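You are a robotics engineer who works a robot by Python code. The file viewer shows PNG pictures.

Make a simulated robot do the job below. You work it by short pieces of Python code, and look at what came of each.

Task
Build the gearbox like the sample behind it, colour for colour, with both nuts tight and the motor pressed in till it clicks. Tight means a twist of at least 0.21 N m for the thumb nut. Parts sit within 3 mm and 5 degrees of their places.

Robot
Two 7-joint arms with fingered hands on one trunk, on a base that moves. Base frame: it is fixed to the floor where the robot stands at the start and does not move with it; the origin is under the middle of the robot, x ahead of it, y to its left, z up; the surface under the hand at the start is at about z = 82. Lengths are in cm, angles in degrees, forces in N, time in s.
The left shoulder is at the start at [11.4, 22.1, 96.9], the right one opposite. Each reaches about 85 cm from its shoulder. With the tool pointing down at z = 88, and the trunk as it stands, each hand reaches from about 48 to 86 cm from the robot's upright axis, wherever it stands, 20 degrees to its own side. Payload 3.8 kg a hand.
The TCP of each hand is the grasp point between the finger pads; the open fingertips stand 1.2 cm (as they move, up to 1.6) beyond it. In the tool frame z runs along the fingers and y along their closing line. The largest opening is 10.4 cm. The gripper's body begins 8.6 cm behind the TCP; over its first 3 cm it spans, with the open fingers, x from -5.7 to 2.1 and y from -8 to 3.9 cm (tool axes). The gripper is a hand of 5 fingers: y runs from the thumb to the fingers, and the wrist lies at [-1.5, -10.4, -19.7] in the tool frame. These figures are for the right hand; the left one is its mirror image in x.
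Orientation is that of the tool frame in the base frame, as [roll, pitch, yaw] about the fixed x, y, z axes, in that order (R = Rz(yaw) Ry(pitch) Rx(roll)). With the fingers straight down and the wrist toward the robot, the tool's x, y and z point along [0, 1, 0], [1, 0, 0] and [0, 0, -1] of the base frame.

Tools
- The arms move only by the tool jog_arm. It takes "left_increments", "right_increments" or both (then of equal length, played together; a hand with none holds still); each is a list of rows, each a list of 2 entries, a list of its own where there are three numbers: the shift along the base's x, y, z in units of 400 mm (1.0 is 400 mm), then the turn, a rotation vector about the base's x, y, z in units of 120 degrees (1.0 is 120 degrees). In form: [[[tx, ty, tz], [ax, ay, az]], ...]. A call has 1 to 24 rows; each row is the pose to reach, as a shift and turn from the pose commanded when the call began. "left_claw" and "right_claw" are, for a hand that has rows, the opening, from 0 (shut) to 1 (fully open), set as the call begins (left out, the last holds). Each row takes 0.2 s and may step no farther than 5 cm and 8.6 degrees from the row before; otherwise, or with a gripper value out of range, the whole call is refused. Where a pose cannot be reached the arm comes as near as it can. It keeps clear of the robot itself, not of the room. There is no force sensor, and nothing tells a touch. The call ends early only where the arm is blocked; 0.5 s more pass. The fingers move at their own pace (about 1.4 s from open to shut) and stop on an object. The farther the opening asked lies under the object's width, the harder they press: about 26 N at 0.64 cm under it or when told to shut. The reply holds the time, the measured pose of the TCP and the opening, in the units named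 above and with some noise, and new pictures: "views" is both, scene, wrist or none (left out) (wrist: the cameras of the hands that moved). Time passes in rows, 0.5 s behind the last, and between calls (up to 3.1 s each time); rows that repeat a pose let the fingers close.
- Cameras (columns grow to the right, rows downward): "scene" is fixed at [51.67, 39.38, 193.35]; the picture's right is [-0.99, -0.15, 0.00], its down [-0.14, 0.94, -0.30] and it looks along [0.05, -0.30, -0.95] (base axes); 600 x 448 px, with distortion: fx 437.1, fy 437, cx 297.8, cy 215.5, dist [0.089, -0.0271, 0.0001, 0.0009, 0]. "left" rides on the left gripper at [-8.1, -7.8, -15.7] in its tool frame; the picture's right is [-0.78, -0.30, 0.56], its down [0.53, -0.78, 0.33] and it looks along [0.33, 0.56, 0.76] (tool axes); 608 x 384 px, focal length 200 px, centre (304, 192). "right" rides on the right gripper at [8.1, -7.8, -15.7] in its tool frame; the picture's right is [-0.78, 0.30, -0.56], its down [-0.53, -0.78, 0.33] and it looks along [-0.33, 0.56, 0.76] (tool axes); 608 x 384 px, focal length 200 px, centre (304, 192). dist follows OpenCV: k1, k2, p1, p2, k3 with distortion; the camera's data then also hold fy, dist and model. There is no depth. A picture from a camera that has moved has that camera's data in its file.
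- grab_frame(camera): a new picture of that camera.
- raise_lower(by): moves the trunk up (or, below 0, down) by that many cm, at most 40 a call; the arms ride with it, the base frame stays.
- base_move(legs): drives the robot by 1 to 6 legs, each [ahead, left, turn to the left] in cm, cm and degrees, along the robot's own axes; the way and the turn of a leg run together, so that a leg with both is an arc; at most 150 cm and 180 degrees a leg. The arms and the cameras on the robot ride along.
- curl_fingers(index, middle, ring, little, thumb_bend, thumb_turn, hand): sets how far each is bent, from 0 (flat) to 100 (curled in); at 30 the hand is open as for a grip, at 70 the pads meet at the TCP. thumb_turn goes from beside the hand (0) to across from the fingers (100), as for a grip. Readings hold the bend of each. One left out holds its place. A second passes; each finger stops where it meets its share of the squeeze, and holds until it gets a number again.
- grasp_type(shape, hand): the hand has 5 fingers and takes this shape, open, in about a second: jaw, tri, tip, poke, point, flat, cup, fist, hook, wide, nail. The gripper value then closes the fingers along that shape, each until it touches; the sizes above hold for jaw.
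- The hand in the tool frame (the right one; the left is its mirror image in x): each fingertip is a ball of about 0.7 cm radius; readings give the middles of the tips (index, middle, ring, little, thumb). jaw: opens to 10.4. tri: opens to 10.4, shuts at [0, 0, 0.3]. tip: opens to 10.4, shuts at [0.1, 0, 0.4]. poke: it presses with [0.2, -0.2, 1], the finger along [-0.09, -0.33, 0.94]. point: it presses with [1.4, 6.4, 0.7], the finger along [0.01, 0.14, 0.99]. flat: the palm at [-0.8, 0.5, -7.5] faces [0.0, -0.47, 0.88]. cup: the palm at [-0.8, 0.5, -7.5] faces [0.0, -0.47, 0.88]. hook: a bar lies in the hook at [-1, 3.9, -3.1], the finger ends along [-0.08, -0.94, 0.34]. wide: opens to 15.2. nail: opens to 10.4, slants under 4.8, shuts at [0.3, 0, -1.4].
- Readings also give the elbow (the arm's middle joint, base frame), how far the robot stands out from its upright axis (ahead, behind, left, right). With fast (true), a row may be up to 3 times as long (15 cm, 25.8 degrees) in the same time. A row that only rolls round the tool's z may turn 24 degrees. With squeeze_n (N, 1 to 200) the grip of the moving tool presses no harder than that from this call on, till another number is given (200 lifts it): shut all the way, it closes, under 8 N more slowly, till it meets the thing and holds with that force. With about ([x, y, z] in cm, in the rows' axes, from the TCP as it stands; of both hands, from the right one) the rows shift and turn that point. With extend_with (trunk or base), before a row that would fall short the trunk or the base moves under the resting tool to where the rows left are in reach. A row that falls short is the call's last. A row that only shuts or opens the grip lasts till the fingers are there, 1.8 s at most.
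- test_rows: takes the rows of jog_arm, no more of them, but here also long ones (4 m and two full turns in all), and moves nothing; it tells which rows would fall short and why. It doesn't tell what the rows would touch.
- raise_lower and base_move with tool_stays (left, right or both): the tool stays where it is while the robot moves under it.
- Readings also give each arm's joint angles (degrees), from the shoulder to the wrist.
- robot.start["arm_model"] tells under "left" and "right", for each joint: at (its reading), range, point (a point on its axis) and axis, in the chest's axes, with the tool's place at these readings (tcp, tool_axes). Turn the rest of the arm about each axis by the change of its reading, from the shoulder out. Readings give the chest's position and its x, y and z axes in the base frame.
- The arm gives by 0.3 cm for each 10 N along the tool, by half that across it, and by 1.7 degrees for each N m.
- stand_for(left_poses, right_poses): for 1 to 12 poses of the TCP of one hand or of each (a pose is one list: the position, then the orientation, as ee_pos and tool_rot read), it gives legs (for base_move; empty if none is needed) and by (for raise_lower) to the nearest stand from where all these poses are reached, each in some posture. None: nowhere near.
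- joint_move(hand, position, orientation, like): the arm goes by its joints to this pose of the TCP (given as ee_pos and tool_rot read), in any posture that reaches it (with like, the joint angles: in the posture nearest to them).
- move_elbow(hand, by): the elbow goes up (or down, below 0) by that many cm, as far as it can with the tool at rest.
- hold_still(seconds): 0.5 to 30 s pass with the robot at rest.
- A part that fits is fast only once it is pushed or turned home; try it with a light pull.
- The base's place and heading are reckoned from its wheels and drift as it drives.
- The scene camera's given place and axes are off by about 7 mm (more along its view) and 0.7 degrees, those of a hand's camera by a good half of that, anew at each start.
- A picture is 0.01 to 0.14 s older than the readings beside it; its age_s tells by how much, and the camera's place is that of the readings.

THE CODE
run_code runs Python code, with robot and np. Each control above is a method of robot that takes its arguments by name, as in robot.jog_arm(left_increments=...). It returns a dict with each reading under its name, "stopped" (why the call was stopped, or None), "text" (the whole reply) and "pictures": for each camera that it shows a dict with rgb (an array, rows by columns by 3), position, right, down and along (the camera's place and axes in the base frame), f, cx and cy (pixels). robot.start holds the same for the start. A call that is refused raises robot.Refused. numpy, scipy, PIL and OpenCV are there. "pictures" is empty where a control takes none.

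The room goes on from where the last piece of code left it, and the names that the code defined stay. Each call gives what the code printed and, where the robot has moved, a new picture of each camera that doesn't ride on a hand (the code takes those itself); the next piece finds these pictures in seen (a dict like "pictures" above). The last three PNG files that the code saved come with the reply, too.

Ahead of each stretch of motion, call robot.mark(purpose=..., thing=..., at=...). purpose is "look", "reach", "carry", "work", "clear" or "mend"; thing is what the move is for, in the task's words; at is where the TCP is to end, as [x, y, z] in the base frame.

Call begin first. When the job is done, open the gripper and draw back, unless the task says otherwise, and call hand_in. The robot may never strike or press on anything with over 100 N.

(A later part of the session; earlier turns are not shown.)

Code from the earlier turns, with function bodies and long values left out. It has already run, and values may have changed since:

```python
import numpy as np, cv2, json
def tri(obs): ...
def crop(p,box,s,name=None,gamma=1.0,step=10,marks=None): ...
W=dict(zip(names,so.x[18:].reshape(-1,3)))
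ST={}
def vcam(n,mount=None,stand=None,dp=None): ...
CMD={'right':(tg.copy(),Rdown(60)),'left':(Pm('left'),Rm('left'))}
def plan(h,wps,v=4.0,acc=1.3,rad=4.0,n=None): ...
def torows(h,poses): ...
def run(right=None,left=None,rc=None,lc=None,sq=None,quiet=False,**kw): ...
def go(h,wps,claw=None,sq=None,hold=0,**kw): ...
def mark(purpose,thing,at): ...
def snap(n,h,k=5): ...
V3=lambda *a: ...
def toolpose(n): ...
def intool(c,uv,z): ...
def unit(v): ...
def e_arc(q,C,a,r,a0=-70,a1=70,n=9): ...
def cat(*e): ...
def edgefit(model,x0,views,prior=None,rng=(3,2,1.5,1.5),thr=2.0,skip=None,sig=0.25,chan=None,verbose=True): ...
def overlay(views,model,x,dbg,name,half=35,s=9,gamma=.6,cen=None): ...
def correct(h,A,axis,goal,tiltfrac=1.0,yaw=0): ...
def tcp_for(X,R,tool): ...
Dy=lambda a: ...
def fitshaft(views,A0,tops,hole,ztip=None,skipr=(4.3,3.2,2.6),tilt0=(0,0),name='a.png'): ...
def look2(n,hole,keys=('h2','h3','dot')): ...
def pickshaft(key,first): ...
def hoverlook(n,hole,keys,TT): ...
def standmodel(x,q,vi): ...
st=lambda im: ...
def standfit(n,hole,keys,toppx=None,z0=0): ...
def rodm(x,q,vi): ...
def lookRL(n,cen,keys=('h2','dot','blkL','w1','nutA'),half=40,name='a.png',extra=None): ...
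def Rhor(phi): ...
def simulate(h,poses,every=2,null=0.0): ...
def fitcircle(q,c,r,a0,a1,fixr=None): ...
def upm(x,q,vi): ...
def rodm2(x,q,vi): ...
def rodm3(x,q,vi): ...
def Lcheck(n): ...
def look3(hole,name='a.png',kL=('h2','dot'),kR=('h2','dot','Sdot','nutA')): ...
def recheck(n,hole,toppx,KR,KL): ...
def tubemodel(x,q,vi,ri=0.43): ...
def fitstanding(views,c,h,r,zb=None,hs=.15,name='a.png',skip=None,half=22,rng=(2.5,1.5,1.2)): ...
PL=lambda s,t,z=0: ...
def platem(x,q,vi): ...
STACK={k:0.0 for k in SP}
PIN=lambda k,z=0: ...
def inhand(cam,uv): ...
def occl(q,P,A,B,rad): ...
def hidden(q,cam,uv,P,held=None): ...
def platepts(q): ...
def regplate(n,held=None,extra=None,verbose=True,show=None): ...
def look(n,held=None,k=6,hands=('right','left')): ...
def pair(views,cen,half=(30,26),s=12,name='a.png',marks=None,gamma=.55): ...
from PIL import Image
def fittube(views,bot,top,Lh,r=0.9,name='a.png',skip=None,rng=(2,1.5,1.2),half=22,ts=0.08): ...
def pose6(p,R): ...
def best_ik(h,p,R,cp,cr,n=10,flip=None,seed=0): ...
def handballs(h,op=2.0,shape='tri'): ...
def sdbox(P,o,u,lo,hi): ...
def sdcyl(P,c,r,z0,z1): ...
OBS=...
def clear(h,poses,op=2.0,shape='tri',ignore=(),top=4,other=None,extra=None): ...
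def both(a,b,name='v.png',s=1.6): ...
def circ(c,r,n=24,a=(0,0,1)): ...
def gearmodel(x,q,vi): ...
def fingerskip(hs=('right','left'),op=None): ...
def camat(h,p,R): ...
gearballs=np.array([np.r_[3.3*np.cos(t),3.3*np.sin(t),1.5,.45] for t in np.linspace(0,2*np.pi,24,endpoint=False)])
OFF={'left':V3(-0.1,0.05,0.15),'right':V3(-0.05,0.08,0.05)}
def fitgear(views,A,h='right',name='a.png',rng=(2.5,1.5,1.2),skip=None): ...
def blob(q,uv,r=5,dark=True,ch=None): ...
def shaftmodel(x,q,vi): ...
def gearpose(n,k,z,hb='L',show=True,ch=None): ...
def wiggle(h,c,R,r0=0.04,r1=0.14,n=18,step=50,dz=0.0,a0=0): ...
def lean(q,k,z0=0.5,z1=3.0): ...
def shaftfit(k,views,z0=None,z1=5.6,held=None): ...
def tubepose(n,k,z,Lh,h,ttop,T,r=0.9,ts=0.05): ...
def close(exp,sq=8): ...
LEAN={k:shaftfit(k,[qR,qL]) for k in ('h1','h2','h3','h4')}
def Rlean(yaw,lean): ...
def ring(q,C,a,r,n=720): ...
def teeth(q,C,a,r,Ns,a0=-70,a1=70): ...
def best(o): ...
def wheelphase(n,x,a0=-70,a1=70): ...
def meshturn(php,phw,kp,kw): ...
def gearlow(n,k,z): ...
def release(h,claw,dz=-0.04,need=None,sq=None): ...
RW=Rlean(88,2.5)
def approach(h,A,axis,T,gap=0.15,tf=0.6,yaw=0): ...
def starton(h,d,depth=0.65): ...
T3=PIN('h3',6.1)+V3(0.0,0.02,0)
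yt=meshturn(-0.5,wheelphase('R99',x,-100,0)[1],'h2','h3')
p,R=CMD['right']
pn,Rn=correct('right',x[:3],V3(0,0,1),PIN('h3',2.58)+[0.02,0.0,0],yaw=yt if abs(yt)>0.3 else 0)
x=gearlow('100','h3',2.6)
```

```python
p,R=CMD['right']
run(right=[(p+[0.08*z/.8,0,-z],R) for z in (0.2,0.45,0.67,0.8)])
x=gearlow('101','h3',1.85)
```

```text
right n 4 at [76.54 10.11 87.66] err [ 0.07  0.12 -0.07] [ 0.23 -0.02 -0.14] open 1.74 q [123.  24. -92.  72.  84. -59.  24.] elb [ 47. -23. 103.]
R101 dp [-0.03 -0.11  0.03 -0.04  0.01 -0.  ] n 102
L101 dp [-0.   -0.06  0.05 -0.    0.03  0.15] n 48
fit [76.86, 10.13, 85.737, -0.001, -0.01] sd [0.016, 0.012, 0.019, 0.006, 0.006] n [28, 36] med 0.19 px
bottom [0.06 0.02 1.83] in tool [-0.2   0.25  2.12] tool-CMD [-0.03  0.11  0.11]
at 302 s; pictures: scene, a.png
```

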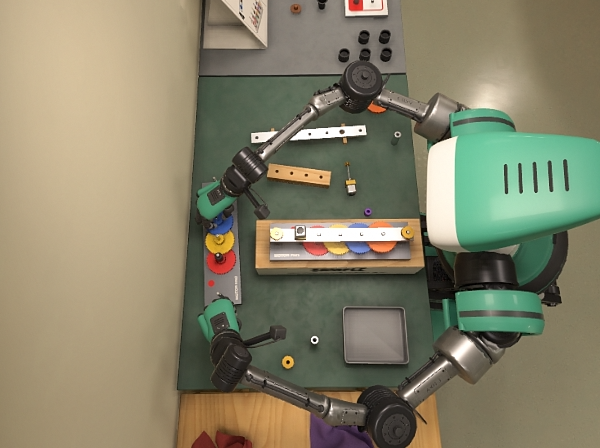

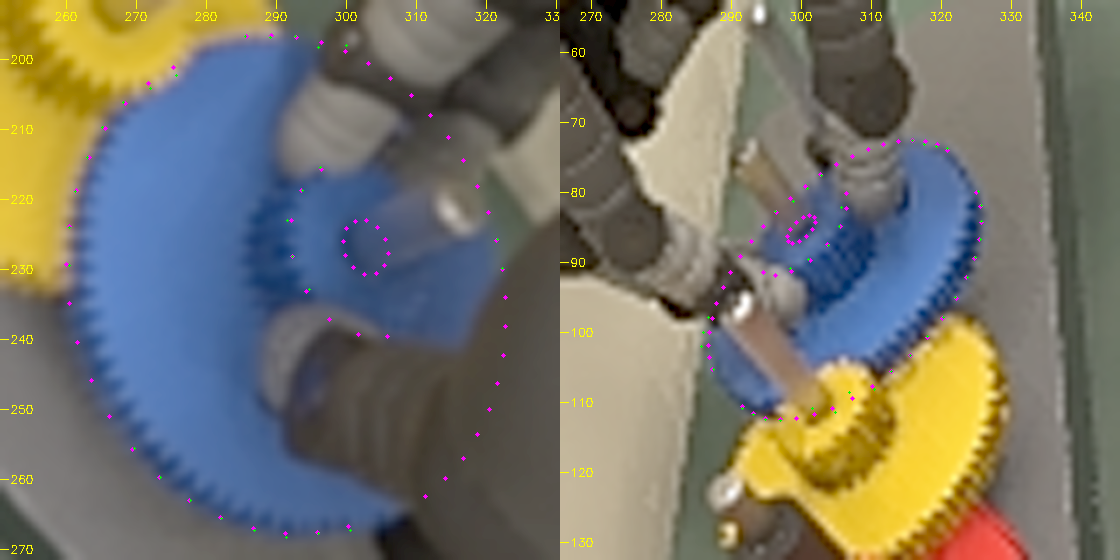

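```python
p,R=CMD['right']
mark('clear','blue gear',p+[0,0,7])
release('right',0.40,-0.05)
STACK['h3']=3.75
RO=Rlean(85,2.5)
tr=V3(W['ora'][0],W['ora'][1],83.77)-V3(-0.06,0.12,0)-RO@V3(0,0.05,0)
pr=plan('right',[(p+[0,0,7],R),(V3(70,-6,95),Rlean(45,2.5)),(tr+[3,3,8],RO),(tr+[0,0,3.5],RO),(tr,RO)],v=4.2,acc=1.0,rad=3.5)
qL=vcam('L101'); u=blob(qL,(304,237),4); TT=intool('L',u,0.35); print(u,TT)
RW2=Rlean(-25,1)
hl=T3+[0,0,1.0+0.85]-RW2@TT-OFF['left']
pl=[CMD['left']]*3+plan('left',[(V3(69,32,94.3),Rlean(-52,1)),(V3(hl[0],hl[1],94.3),RW2),(hl,RW2)],v=3.0,acc=.6,rad=2.0)
print(len(pr),len(pl))
clear('right',pr,4.3,ignore=('table','ora'),other=pl,top=5); clear('left',pl,1.8,ignore=('table',),top=5)
simulate('right',pr,every=5,null=.05)
print(robot.test_rows(right_increments=torows('right',pr[::-1][::2][::-1]))['text'].split('\n')[0])
```

```text
right n 1 at [76.55 10.12 87.65] err [ 0.08  0.13 -0.03] [ 0.23 -0.02 -0.14] open 4.18 q [123.  24. -92.  71.  84. -59.  24.] elb [ 47. -23. 103.]
[305.07 235.48] [ 0.13 -0.22  0.35]
22 19
  clear right h3 1.6 @0 [0.7, 2.8, 0.4]; sbar 2.4 @0 [8.5, -8.5, -16.7]; h2 2.7 @0 [0.7, 2.8, 0.4]; h4 3.2 @0 [-4.7, 1.8, -5.0]; wall 3.7 @0 [-4.7, 2.8, -8.5]
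  clear left h3 1.4 @18 [-0.0, -1.6, 0.3]; sL 2.3 @7 [1.0, 1.6, 0.4]; wall 2.5 @17 [4.7, 2.8, -8.5]; h4 2.6 @18 [-0.7, 1.6, 0.4]; h2 3.4 @12 [-0.7, 1.6, 0.4]
0 [76.47  9.99 88.15] q [123.  24. -92.  71.  85. -59.  23.] err 0.0 m 47 elb [ 47. -23. 103.] wr [ 68.   2. 107.] cam [ 65.  12. 103.]
5 [73.31  2.18 94.86] q [128.  38. -86.  81.  92. -67.  14.] err 0.0 m 42 elb [ 45. -30. 105.] wr [ 66.  -6. 114.] cam [ 62.   3. 110.]
10 [ 61.9  -13.42  94.03] q [124.  73. -78. 107. 109. -73. -12.] err 0.0 m 37 elb [ 33. -43. 101.] wr [ 57. -24. 113.] cam [ 51. -16. 109.]
15 [ 47.33 -26.77  92.28] q [123. 104. -75. 117. 132. -90. -49.] err 0.0 m 25 elb [ 18. -47.  97.] wr [ 47. -38. 112.] cam [ 38. -33. 108.]
20 [ 40.07 -33.67  84.24] q [121. 124. -85. 122. 131. -94. -73.] err 0.0 m 21 elb [  9. -45.  95.] wr [ 41. -45. 103.] cam [ 31. -41. 100.]
21 [ 40.07 -33.67  83.77] q [121. 124. -85. 122. 131. -94. -74.] err 0.0 m 21 elb [  9. -45.  95.] wr [ 41. -45. 103.] cam [ 31. -41.  99.]
every row is in reach
at 304 s; pictures: scene
```

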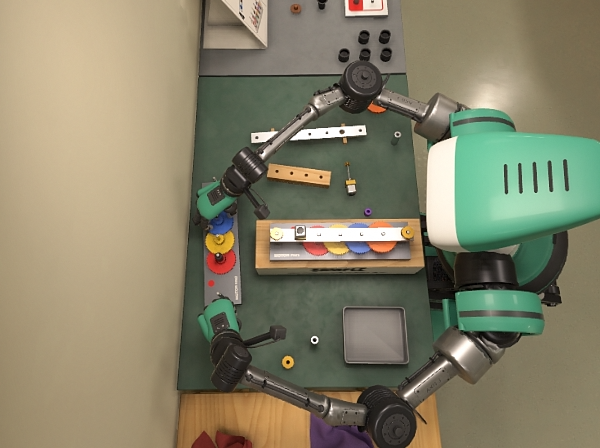

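```python
mark('reach','orange gear (right hand); white spacer to its shaft (left hand)',tr)
run(right=pr,left=pl)
qR=snap('R102','right',5)
u=blob(qR,(301,228),6); print(u,intool('R',u,0.12),toolpose('R102')[0],toolpose('R102')[0]-CMD['right'][0],ST['left_opening'])
crop(qR,(250,185,340,275),7,'a.png',0.8)
```

```text
right n 22 at [ 40.03 -33.62  83.98] err [-0.04  0.05  0.21] [-0.39  0.13 -0.1 ] open 4.23 q [128. 124. -89. 122. 128. -97. -71.] elb [  9. -45.  94.]
left n 22 at [76.82  9.82 92.3 ] err [-0.14 -0.05  0.19] [-0.26 -0.32  0.1 ] open 0.39 q [118.  10. -75.  55.  78. -70.  13.] elb [ 41.  33. 102.]
[301.71 228.09] [-0.14  0.13  0.12] [ 39.95 -33.68  83.91] [-0.12 -0.01  0.14] 0.39
at 309 s; pictures: scene, a.png
```

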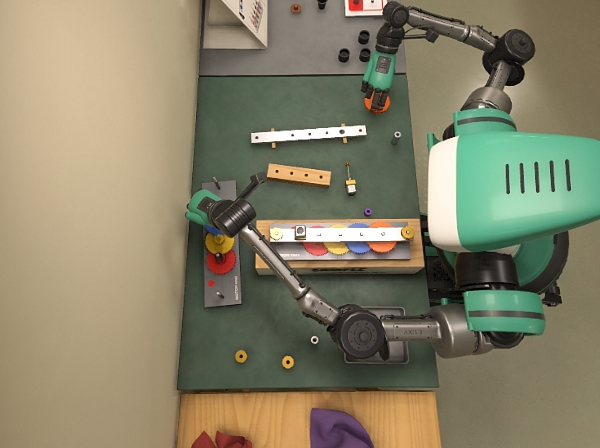

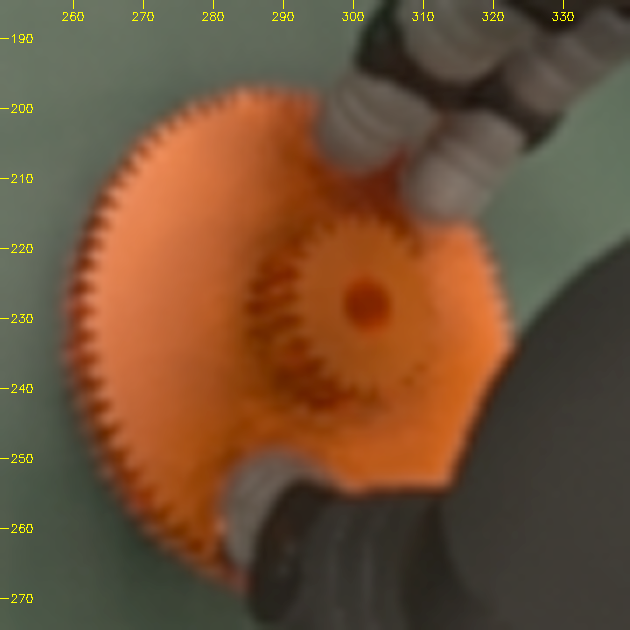

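```python
p,R=CMD['right']
run(right=[(p+R@[-0.08,0,0.08],R)]*4,rc=0,sq=6)
print(ST['right_opening'],ST['right_fingertips'])
```

```text
right n 4 at [ 40.08 -33.66  84.03] err [-0.07  0.01  0.34] [-0.8   0.07 -0.1 ] open 2.37 q [129. 124. -90. 122. 128. -97. -70.] elb [  9. -45.  93.]
2.37 [[0.89, 1.85, 0.38], [-0.74, 1.91, 0.46], [-2.54, -0.68, -5.45], [-3.61, -0.82, -6.22], [0.02, -2.29, 0.35]]
at 310 s; pictures: scene
```

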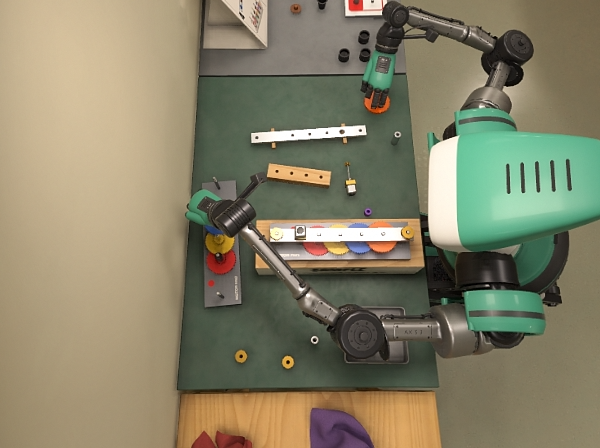

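```python
qa=snap('R103','right',4); print(toolpose('R103')[0])
p,R=CMD['right']; OBS.pop('ora',None)
mark('carry','orange gear',V3(75.5,-6.5,90))
go('right',[(p+[0,0,2.2],R)],v=.55,acc=.15)
print(ST['right_opening'],ST['right_fingertips'])
qR=snap('R104','right',5)
u=blob(qR,(301,228),6); print(u)
Image.fromarray(np.hstack([crop(qa,(250,185,340,275),7,None,0.8),crop(qR,(250,185,340,275),7,None,0.8)])).save('a.png')
crop(qR,(0,0,608,384),2,'b.png',0.8,step=20)
```

```text
[ 39.97 -33.62  84.12]
right n 8 at [ 40.15 -33.71  86.  ] err [ 0.   -0.04  0.11] [-0.09  0.11  0.  ] open 1.64 q [129. 123. -87. 121. 130. -99. -68.] elb [ 10. -45.  94.]
1.64 [[0.95, 1.72, 0.37], [-0.91, 1.76, 0.43], [-2.45, -0.55, -6.25], [-3.63, -0.59, -6.84], [0.02, -1.38, 0.31]]
[302.61 226.69]
at 312 s; pictures: scene, a.png, b.png
```

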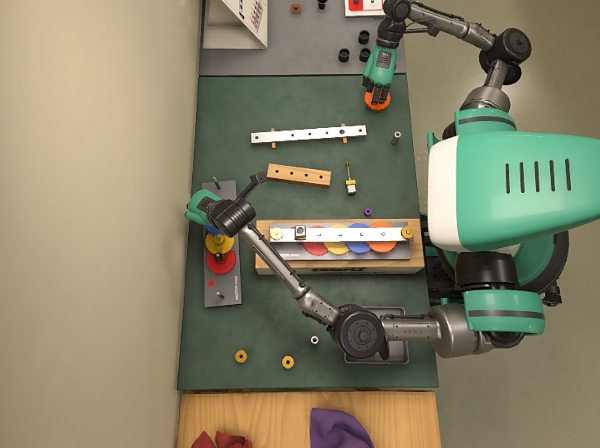

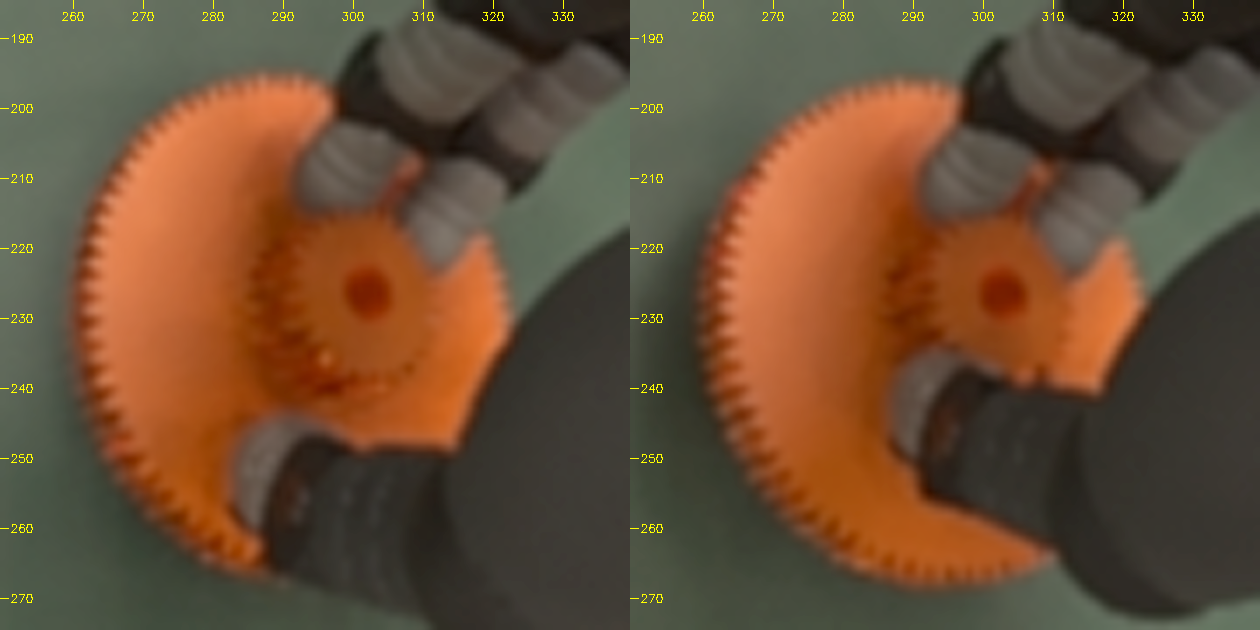

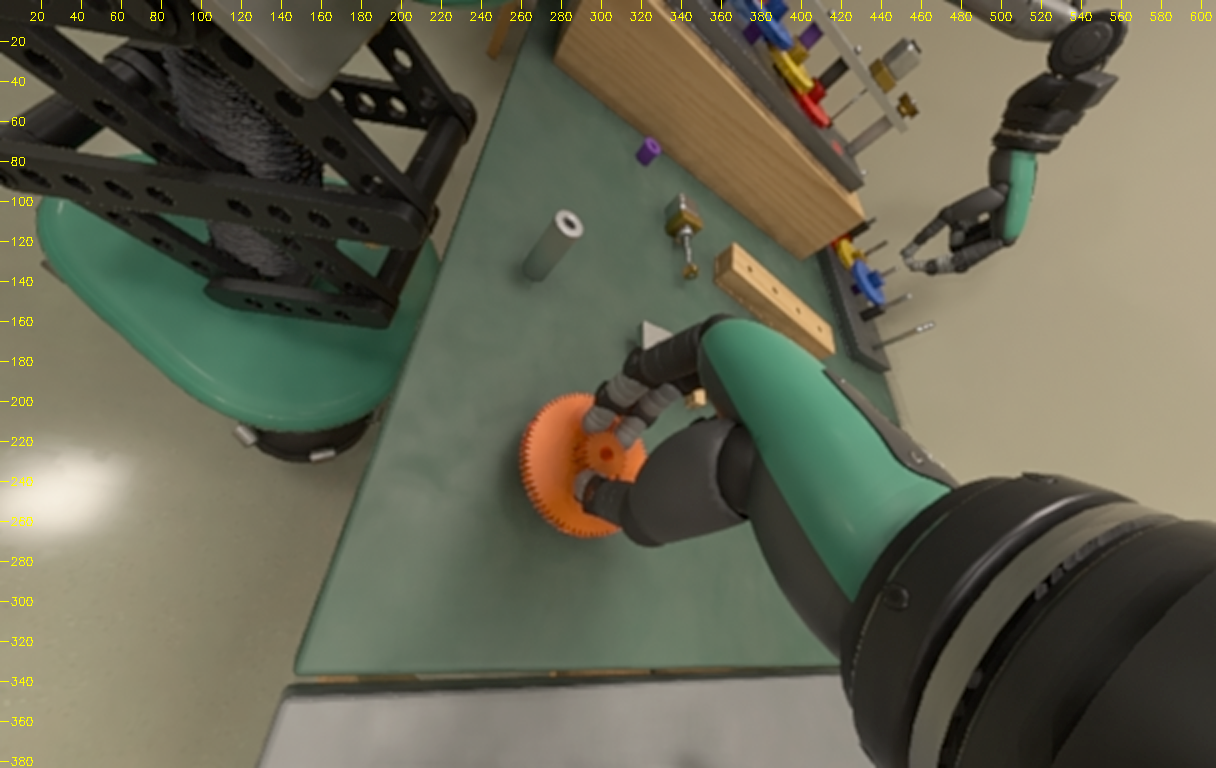

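```python
crop(qR,(350,0,470,100),9,'c.png',0.7)
p,R=CMD['right']; waitR=V3(75.3,-6.3,90)
pr=plan('right',[(p+[3,1,4.2],R),(waitR,RW)],v=3.4,acc=.6,rad=3.5)
clear('right',pr,2.3,ignore=('table',),extra=gearballs,other=[CMD['left']])
run(right=pr)
qR,qL=look('105',held=(PIN('h3',7),PIN('h3',8),1.2))
for k in ('h1','h2','h3','h4'): LEAN[k]=shaftfit(k,[qR,qL],held=(PIN('h3',7),PIN('h3',8),1.1))
pair([qR,qL],PIN('h3',7.3),half=(20,20),s=15,name='b.png',marks=np.array([PIN('h3',6.05),PIN('h2',6.05),PIN('h4',6.05)]),gamma=.9)
```

```text
clear right sR 3.5 @19 [-1.6, 2.9, 1.5]; rack 3.8 @14 [2.9, 1.6, 1.5]; wall 6.6 @19 [-4.7, 2.8, -8.5]; h4 7.9 @19 [-0.9, 3.2, 1.5]
right n 20 at [75.4  -6.35 90.05] err [ 0.1  -0.05  0.05] [ 0.1 -0.1  0. ] open 1.59 q [122.  34. -88.  50. 127. -84. -62.] elb [ 46. -28. 102.]
R105 dp [ 0.03 -0.06  0.11 -0.05  0.08  0.02] n 68
L105 dp [ 0.08  0.04 -0.02  0.01  0.14  0.08] n 81
h1 lean [-0.12 -0.06] sd [0.02 0.05] [24, 28]
h2 lean [-0.    0.07] sd [0.03 0.03] [27, 25]
h3 lean [0.07 0.08] sd [0.02 0.02] [27, 14]
h4 lean [ 0.06 -0.01] sd [0.02 0.01] [13, 28]
at 316 s; pictures: scene, c.png, b.png
```

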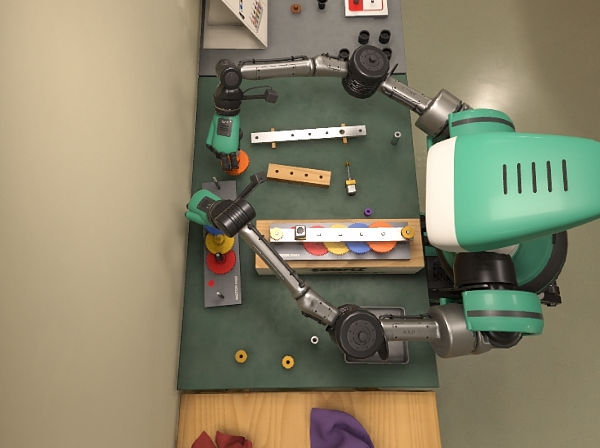

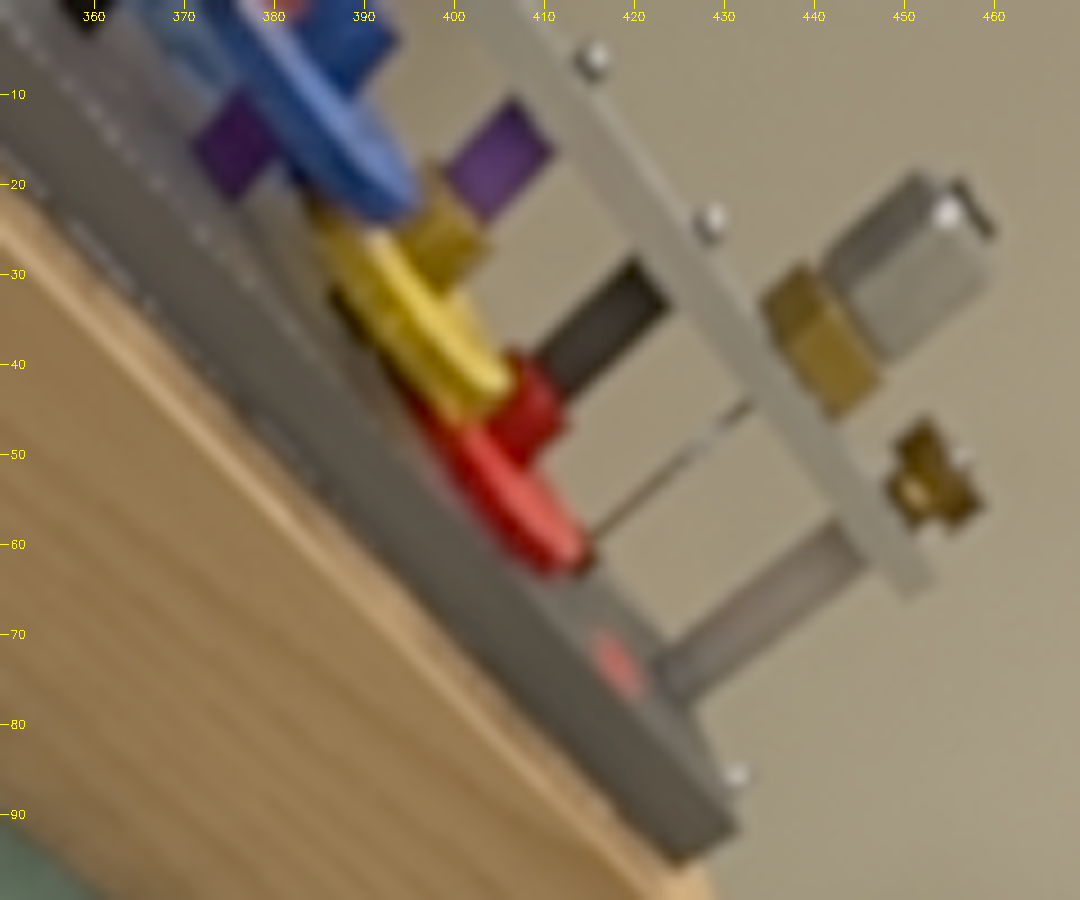

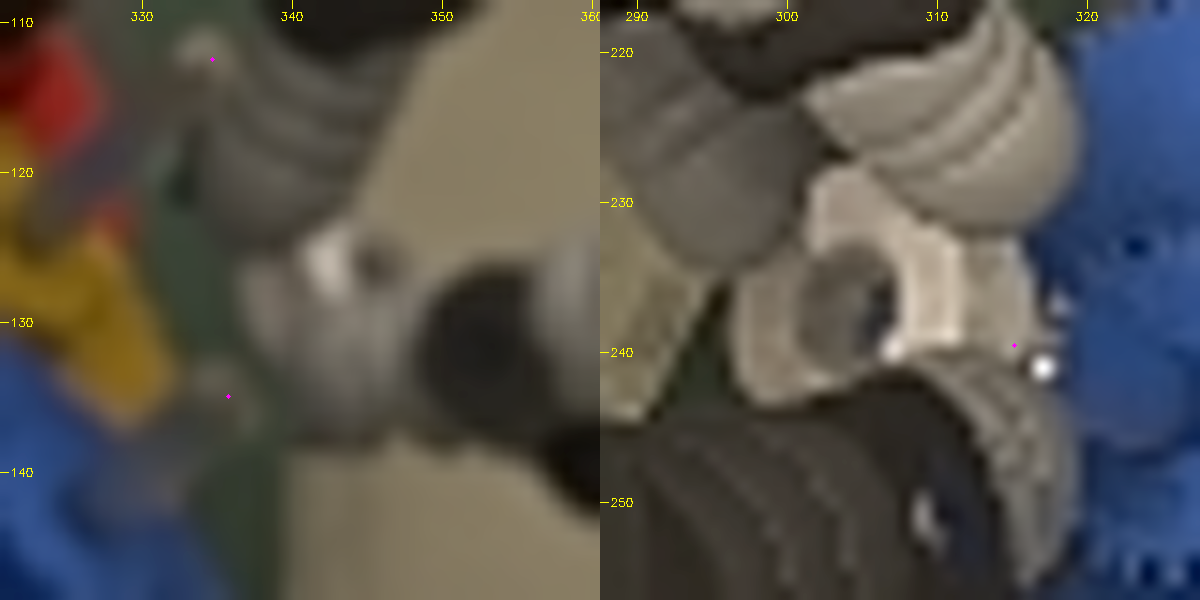

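```python
top,e=tri([(qR,np.array([345.3,126.2])),(qL,np.array([304.1,237.1]))]); print(top-PIN('h3',6.1),e)
tp,tR=toolpose('L105'); TT=tR.T@(top-tp); print(TT)
x=fittube([qR,qL],top-[0,0,.83],top,0.83,skip=fingerskip(('left',)),half=16,ts=0.06,rng=(1.2,1.0))
print(x[:3]-PIN('h3',6.1))
print(shaftfit('h3',[vcam('R101'),vcam('L101')],z0=4.2))
```

```text
[-0.03  0.11  1.9 ] [array([0., 0.]), array([0., 0.])]
[ 0.28 -0.32  0.34]
fit [76.786, 10.248, 91.078, -0.089, 0.018, 0.842, 0.916] sd [0.051, 0.049, 0.058, 0.055, 0.044, 0.029, 0.033] n [14, 9] med 0.23 px
[-0.01  0.14  1.07]
h3 lean [-0.02  0.09] sd [0.02 0.01] [28, 28]
[-0.02  0.09]
at 316 s; pictures: a.png
```

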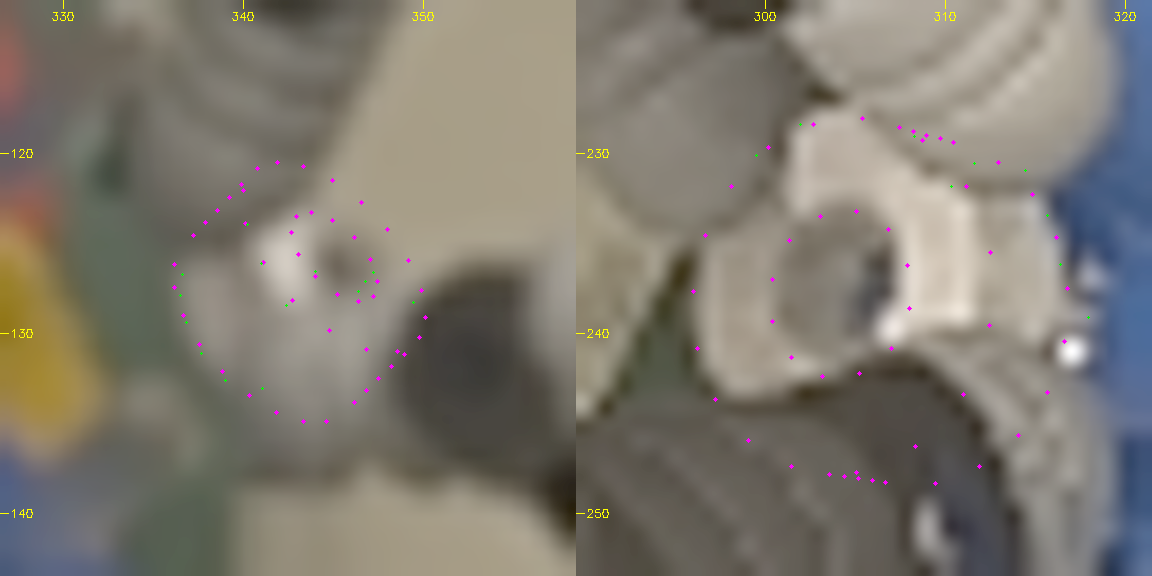

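```python
T3=PIN('h3',6.1)+V3(0.03,0.08,0)
mark('carry','white spacer',PIN('h3',5.0))
approach('left',PIN('h3',6.1)+V3(-0.02,0.12,1.07),[0,0,1],T3,gap=0.15)
qR,qL=look('106',held=(PIN('h3',6.2),PIN('h3',7.1),1.2))
tp,tR=toolpose('L106'); print('top by tool',tp+tR@TT-T3,tp-CMD['left'][0])
pair([qR,qL],PIN('h3',6.7),half=(16,16),s=19,name='b.png',marks=np.vstack([circ(T3+[0,0,.15],.9,16),circ(T3+[0,0,.98],.9,16),circ(T3+[0,0,.98],.42,10)]),gamma=.9)
```

```text
move [ 0.05 -0.04 -0.92]
left n 4 at [76.96  9.78 91.38] err [-0.05 -0.05  0.19] [-0.22 -0.23  0.1 ] open 0.34 q [118.  11. -75.  56.  78. -70.  13.] elb [ 41.  33. 102.]
R106 dp [ 0.03 -0.02  0.03 -0.03  0.08  0.06] n 61
L106 dp [-0.04 -0.01  0.04  0.13 -0.03  0.18] n 79
top by tool [-0.05  0.05  1.  ] [-0.08  0.03  0.16]
at 317 s; pictures: scene, b.png
```

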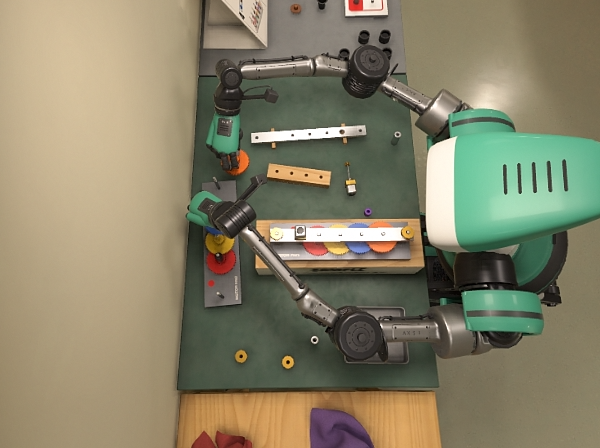

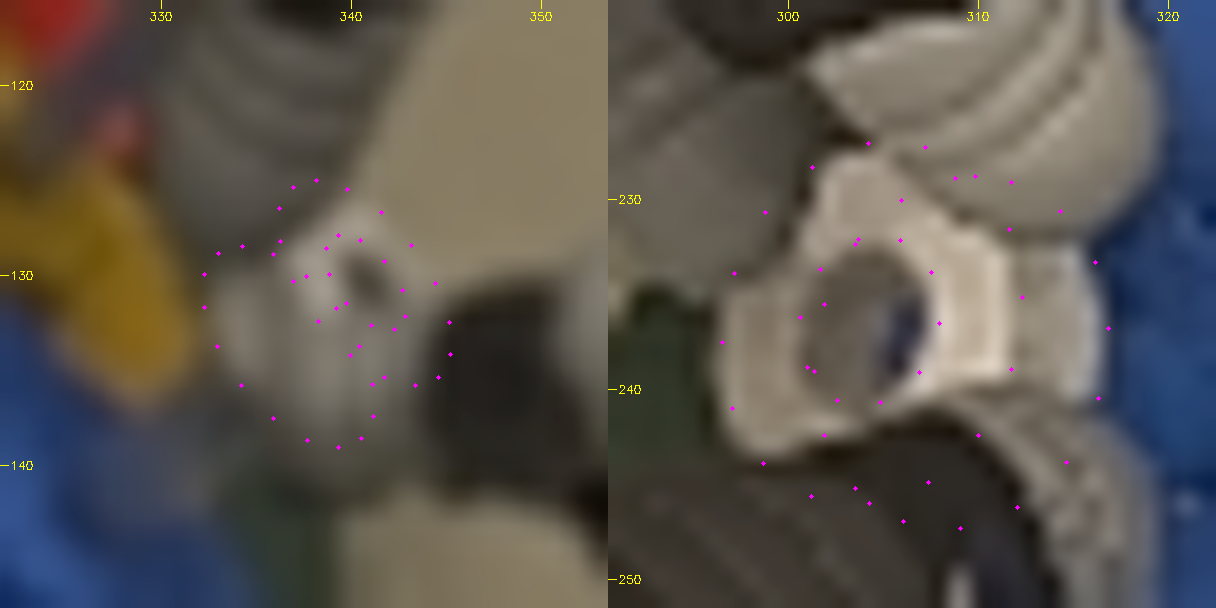

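```python
starton('left',(0.02,-0.04),0.65)
qR,qL=look('107',held=(PIN('h3',5.6),PIN('h3',6.4),1.2))
tp,tR=toolpose('L107'); print('top by tool',tp+tR@TT-T3,tp-CMD['left'][0])
pair([qR,qL],PIN('h3',6.1),half=(16,16),s=19,name='b.png',marks=np.vstack([circ(T3+[0,0,-.5],.9,16),circ(T3+[0,0,.33],.9,16),circ(T3+[0,0,.33],.42,10)]),gamma=.9)
```

```text
left n 4 at [76.93  9.77 91.02] err [-0.1  -0.02  0.48] [-0.35 -0.28  0.  ] open 0.49 q [117.  11. -75.  57.  78. -69.  14.] elb [ 41.  33. 101.]
R107 dp [-0.05  0.02  0.03 -0.13 -0.02  0.19] n 58
L107 dp [ 0.15  0.03 -0.08  0.11  0.05  0.22] n 79
top by tool [-0.1  -0.06  0.71] [-0.15 -0.04  0.53]
at 318 s; pictures: scene, b.png
```

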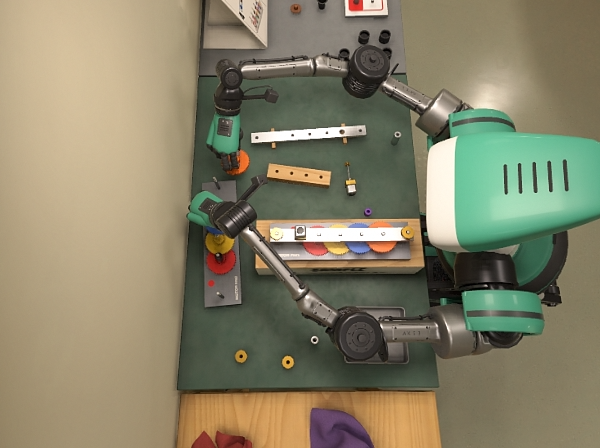

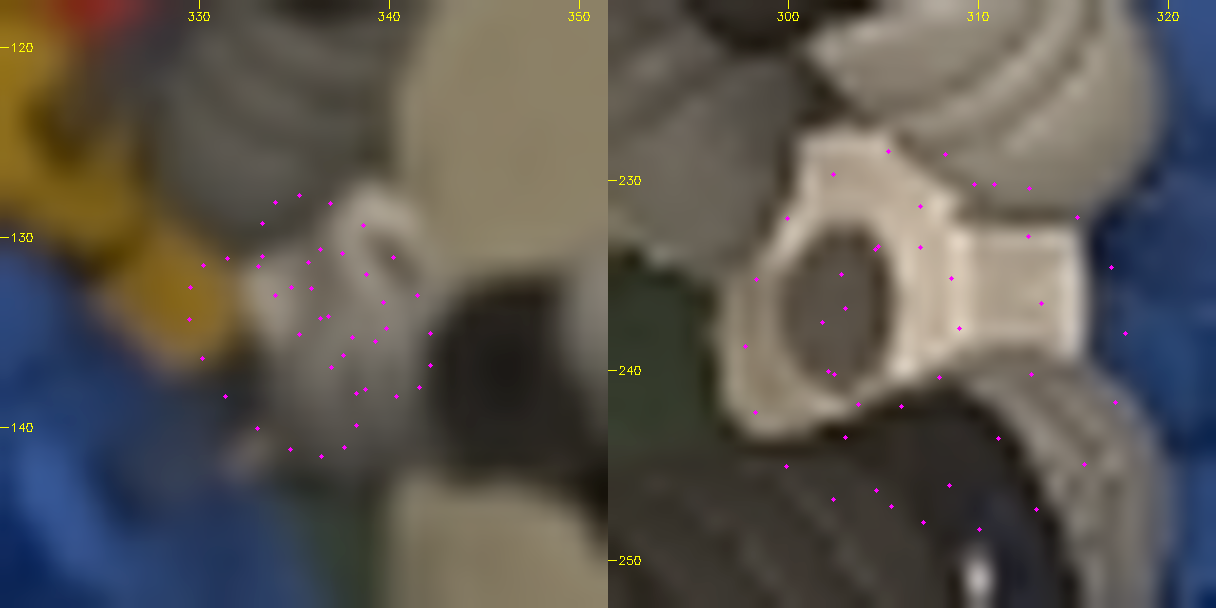

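```python
top,e=tri([(qR,np.array([339.8,130.8])),(qL,np.array([302.6,236.7]))]); print(top-PIN('h3',6.1),e,tR.T@(top-tp))
def ringmodel(x,q,vi):
    B=x[:3]; a=unit([x[3],x[4],1]); A=B-a*0.85
    return cat(e_arc(q,B,a,.43,0,340,18),e_arc(q,B,a,.9,-25,25,5),e_arc(q,A,a,.9,-22,22,5),e_arc(q,B,a,.9,160,205,4))
xr,sd,dbg=edgefit(ringmodel,np.r_[top,0.25,0.08],[qL],prior=lambda x:np.r_[(x[:3]-top)/.05,x[3:]/.5],thr=1,rng=(1.5,1.2,1))
overlay([qR,qL],ringmodel,xr,{1:dbg[0]},'a.png',half=16,s=19,gamma=.9)
a_=unit([xr[3],xr[4],1]); print('bottom',xr[:3]-a_*.85-PIN('h3',6.1),'tilt',np.degrees(np.arccos(a_[2])))
q=vcam('L105'); t0=PIN('h3',6.1)+V3(-0.03,0.11,1.9)
xq,sd,dbg=edgefit(ringmodel,np.r_[t0,0,0],[q],prior=lambda x:np.r_[(x[:3]-t0)/.05,x[3:]/.5],thr=1,rng=(1.5,1.2,1))
print(shaftfit('h3',[qR],z0=4.0,z1=5.5))
```

```text
[-0.02  0.06  0.84] [array([0.2, 0. ]), array([0.2, 0.2])] [ 0.34 -0.28  0.21]
fit [76.796, 10.166, 90.851, 0.141, 0.135] sd [0.029, 0.019, 0.042, 0.02, 0.039] n [31] med 0.12 px
bottom [-0.12 -0.05  0.01] tilt 11.02462539730548
fit [76.77, 10.244, 91.908, 0.059, 0.014] sd [0.027, 0.015, 0.041, 0.029, 0.051] n [32] med 0.19 px
h3 lean [ 0.05 -0.01] sd [0.06 0.14] [24]
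[ 0.05 -0.01]
at 318 s; pictures: a.png
```

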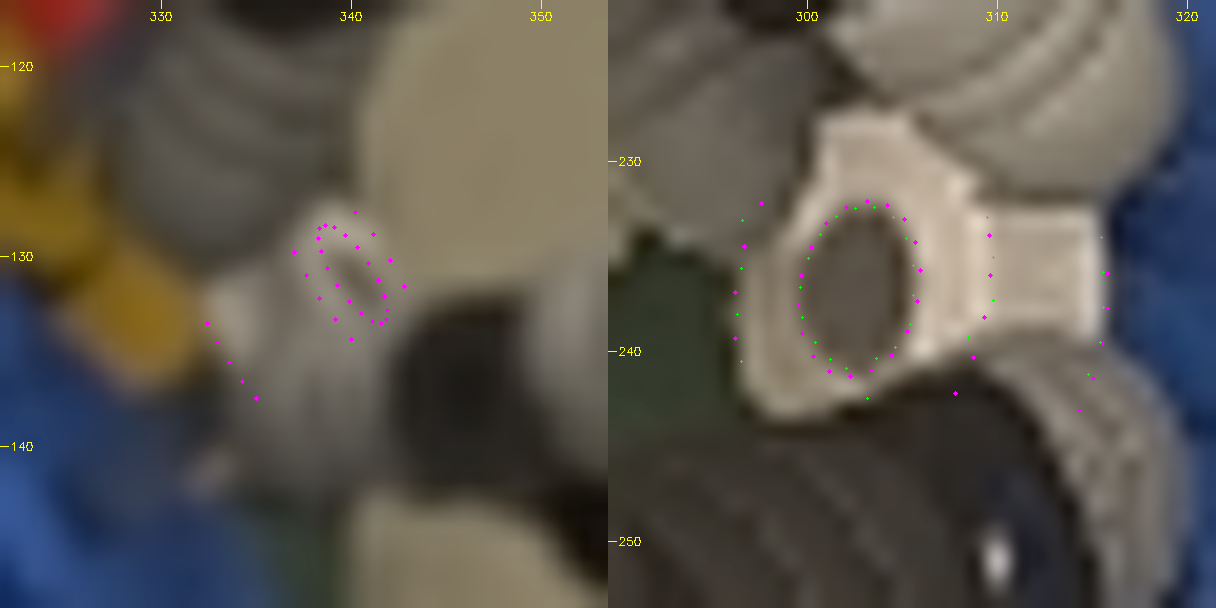

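```python
p,R=CMD['left']
mark('mend','white spacer',p+[0,0,1.3])
run(left=[(p+[0,0,z],R) for z in (0.35,0.8,1.2,1.35)])
qR,qL=look('108',held=(PIN('h3',7),PIN('h3',8),1.2))
tp,tR=toolpose('L108'); X=tp+tR@V3(0.34,-0.28,0.21)
pair([qR,qL],PIN('h3',6.9),half=(20,20),s=15,name='b.png',marks=np.array([PIN('h3',6.1),X]),gamma=.9)
print(shaftfit('h3',[qR,qL],z0=4.0,z1=5.7,held=(PIN('h3',7),PIN('h3',8),1.1)))
```

```text
left n 4 at [77.    9.82 91.92] err [-0.03  0.03  0.03] [-0.31 -0.19  0.1 ] open 0.39 q [118.  10. -74.  56.  78. -70.  13.] elb [ 41.  33. 102.]
R108 dp [ 0.   -0.09  0.02 -0.01  0.05  0.02] n 68
L108 dp [-0.03 -0.02  0.04  0.12  0.01  0.08] n 80
h3 lean [0.09 0.02] sd [0.02 0.02] [28, 15]
[0.09 0.02]
at 320 s; pictures: scene, b.png
```

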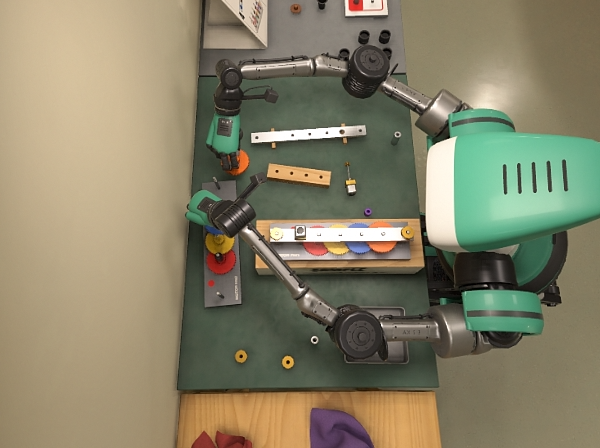

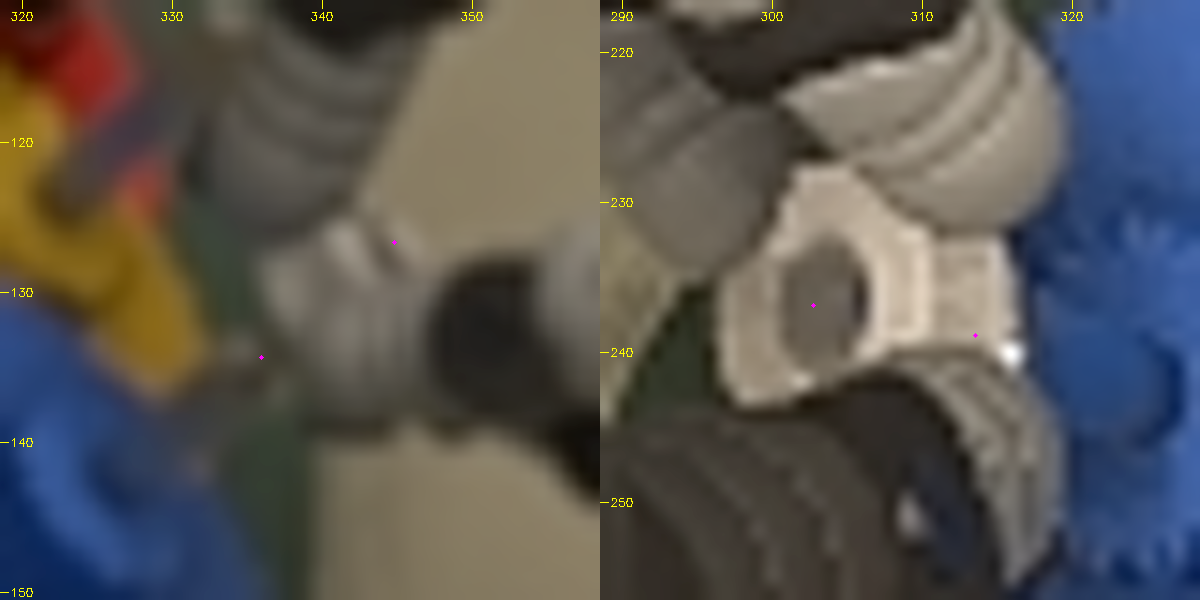

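```python
top,e=tri([(qR,np.array([344.2,126.9])),(qL,np.array([303.3,236.9]))]); print(top-PIN('h3',6.1),e,tR.T@(top-tp))
xr,sd,dbg=edgefit(ringmodel,np.r_[top,0.1,0.1],[qL],prior=lambda x:np.r_[(x[:3]-top)/.05,x[3:]/.5],thr=1,rng=(1.5,1.2,1))
def ringmodel2(x,q,vi):
    B=x[:3]; a=unit([x[3],x[4],1]); A=B-a*0.85
    if vi==1: return ringmodel(x,q,vi)
    return cat(e_arc(q,A,a,.9,-75,-15,5),e_arc(q,B,a,.9,-60,-10,4),e_arc(q,B,a,.43,-90,90,5))
xr,sd,dbg=edgefit(ringmodel2,xr,[qR,qL],prior=lambda x:np.r_[(x[:3]-top)/.05,x[3:]/.5],thr=.7,rng=(1.5,1.2,1))
overlay([qR,qL],ringmodel2,xr,dbg,'a.png',half=16,s=19,gamma=.9)
a_=unit([xr[3],xr[4],1]); print('bottom',xr[:3]-a_*.85-PIN('h3',6.1),'tilt',np.degrees(np.arccos(a_[2])))
```

```text
[0.01 0.15 1.66] [array([0.1, 0. ]), array([0.1, 0.1])] [ 0.31 -0.3   0.28]
fit [76.783, 10.284, 91.67, 0.016, 0.188] sd [0.029, 0.016, 0.043, 0.054, 0.062] n [32] med 0.25 px
fit [76.804, 10.276, 91.626, -0.08, 0.211] sd [0.026, 0.015, 0.032, 0.035, 0.022] n [13, 31] med 0.22 px
bottom [ 0.07 -0.01  0.79] tilt 12.727225886738365
at 320 s; pictures: a.png
```

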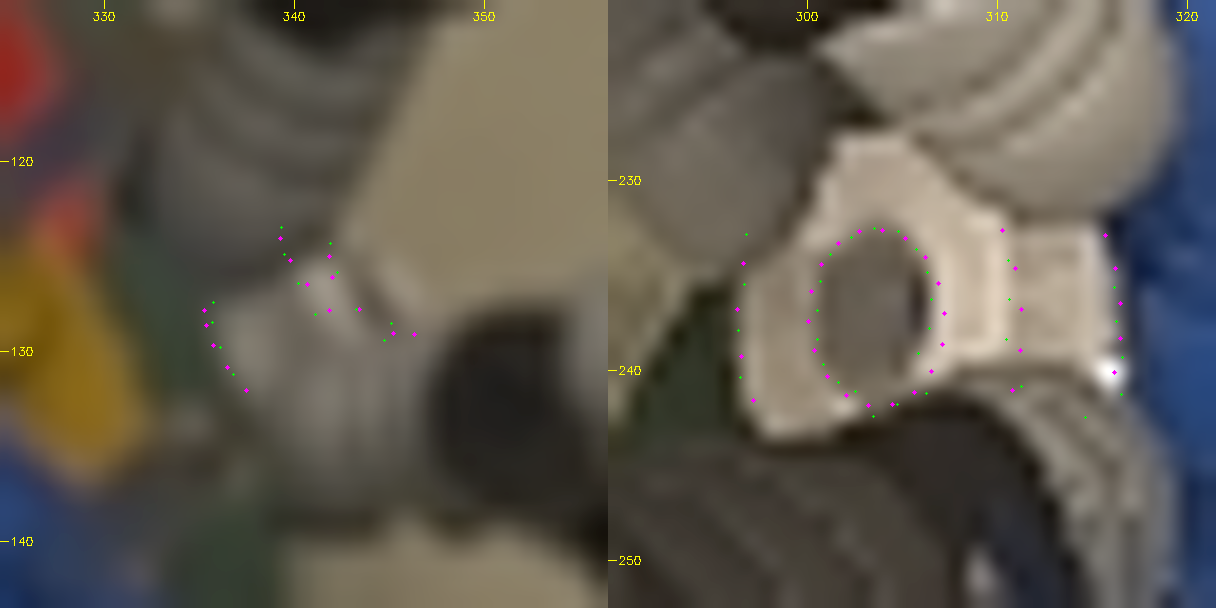

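```python
TT=tR.T@(top-tp); a0=unit([0.02,0.2,1]); AX=tR.T@a0
T3=PIN('h3',6.1)+V3(0.06,0.02,0)
p1,R1=correct('left',top-a0*.85,a0,T3+[0,0,0.75],tiltfrac=0.95)
clear('left',[(p1,R1),(p1-[0,0,2.8],R1)],1.8,ignore=('table','h3'),other=[CMD['right']])
rows=plan('left',[(p1,R1)],v=2,acc=1,n=3)+[(p1+[0,0,-.25],R1),(p1+[0,0,-.42],R1)]
run(left=rows)
qR,qL=look('109',held=(PIN('h3',6.3),PIN('h3',7.2),1.2))
tp,tR=toolpose('L109'); X=tp+tR@TT; print('top by tool',X-T3,'axis',tR@AX,tp-CMD['left'][0])
zz=(X-T3)[2]
pair([qR,qL],PIN('h3',6.8),half=(16,16),s=19,name='b.png',marks=np.vstack([circ(T3+[0,0,zz-.85],.9,16),circ(T3+[0,0,zz],.9,16),circ(T3+[0,0,zz],.42,10)]),gamma=.9)
```

```text
clear left h4 1.3 @1 [-0.7, 2.5, -1.6]; wall 2.9 @0 [4.7, 2.8, -8.5]; h2 3.2 @1 [-0.0, -2.2, -1.5]; sR 5.0 @1 [-1.0, 3.8, -4.0]
left n 5 at [76.96  9.69 91.36] err [-0.12  0.06  0.04] [0.03 0.11 0.04] open 0.39 q [123.   6. -81.  53.  76. -73.  12.] elb [ 41.  30. 103.]
R109 dp [-0.02 -0.02  0.02 -0.01 -0.01  0.05] n 61
L109 dp [0.06 0.06 0.07 0.09 0.04 0.05] n 82
top by tool [0.02 0.07 1.18] axis [0.01 0.01 1.  ] [-0.08  0.12  0.07]
at 321 s; pictures: scene, b.png
```

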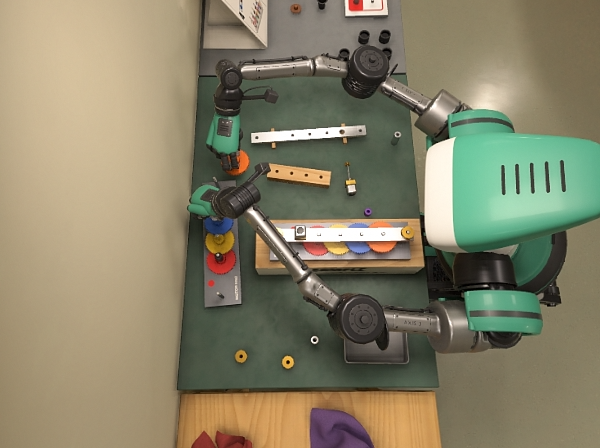

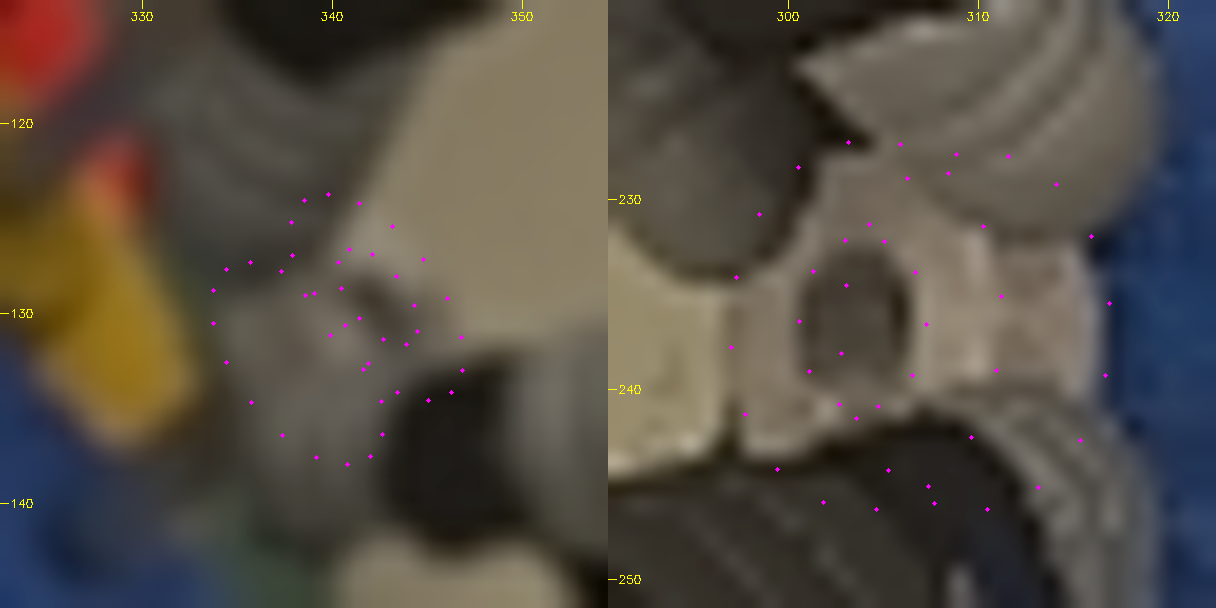

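```python
mark('carry','white spacer',PIN('h3',5.0))
starton('left',(-0.01,-0.07),0.62)
qR,qL=look('110',held=(PIN('h3',5.8),PIN('h3',6.7),1.2))
tp,tR=toolpose('L110'); X=tp+tR@TT; print('top by tool',X-T3,'axis',tR@AX,tp-CMD['left'][0])
zz=(X-T3)[2]
pair([qR,qL],PIN('h3',6.3),half=(16,16),s=19,name='b.png',marks=np.vstack([circ(T3+[0,0,zz-.85],.9,16),circ(T3+[0,0,zz],.9,16),circ(T3+[0,0,zz],.42,10)]),gamma=.9)
```

```text
left n 4 at [76.81  9.67 90.84] err [-0.26  0.11  0.14] [0.03 0.11 0.04] open 0.39 q [122.   6. -81.  54.  75. -73.  13.] elb [ 42.  30. 103.]
R110 dp [ 0.01 -0.03  0.02  0.01  0.03  0.04] n 55
L110 dp [-0.05  0.01  0.06  0.29 -0.03  0.06] n 82
top by tool [-0.05 -0.08  0.6 ] axis [0.   0.01 1.  ] [-0.14  0.03  0.11]
at 322 s; pictures: scene, b.png
```

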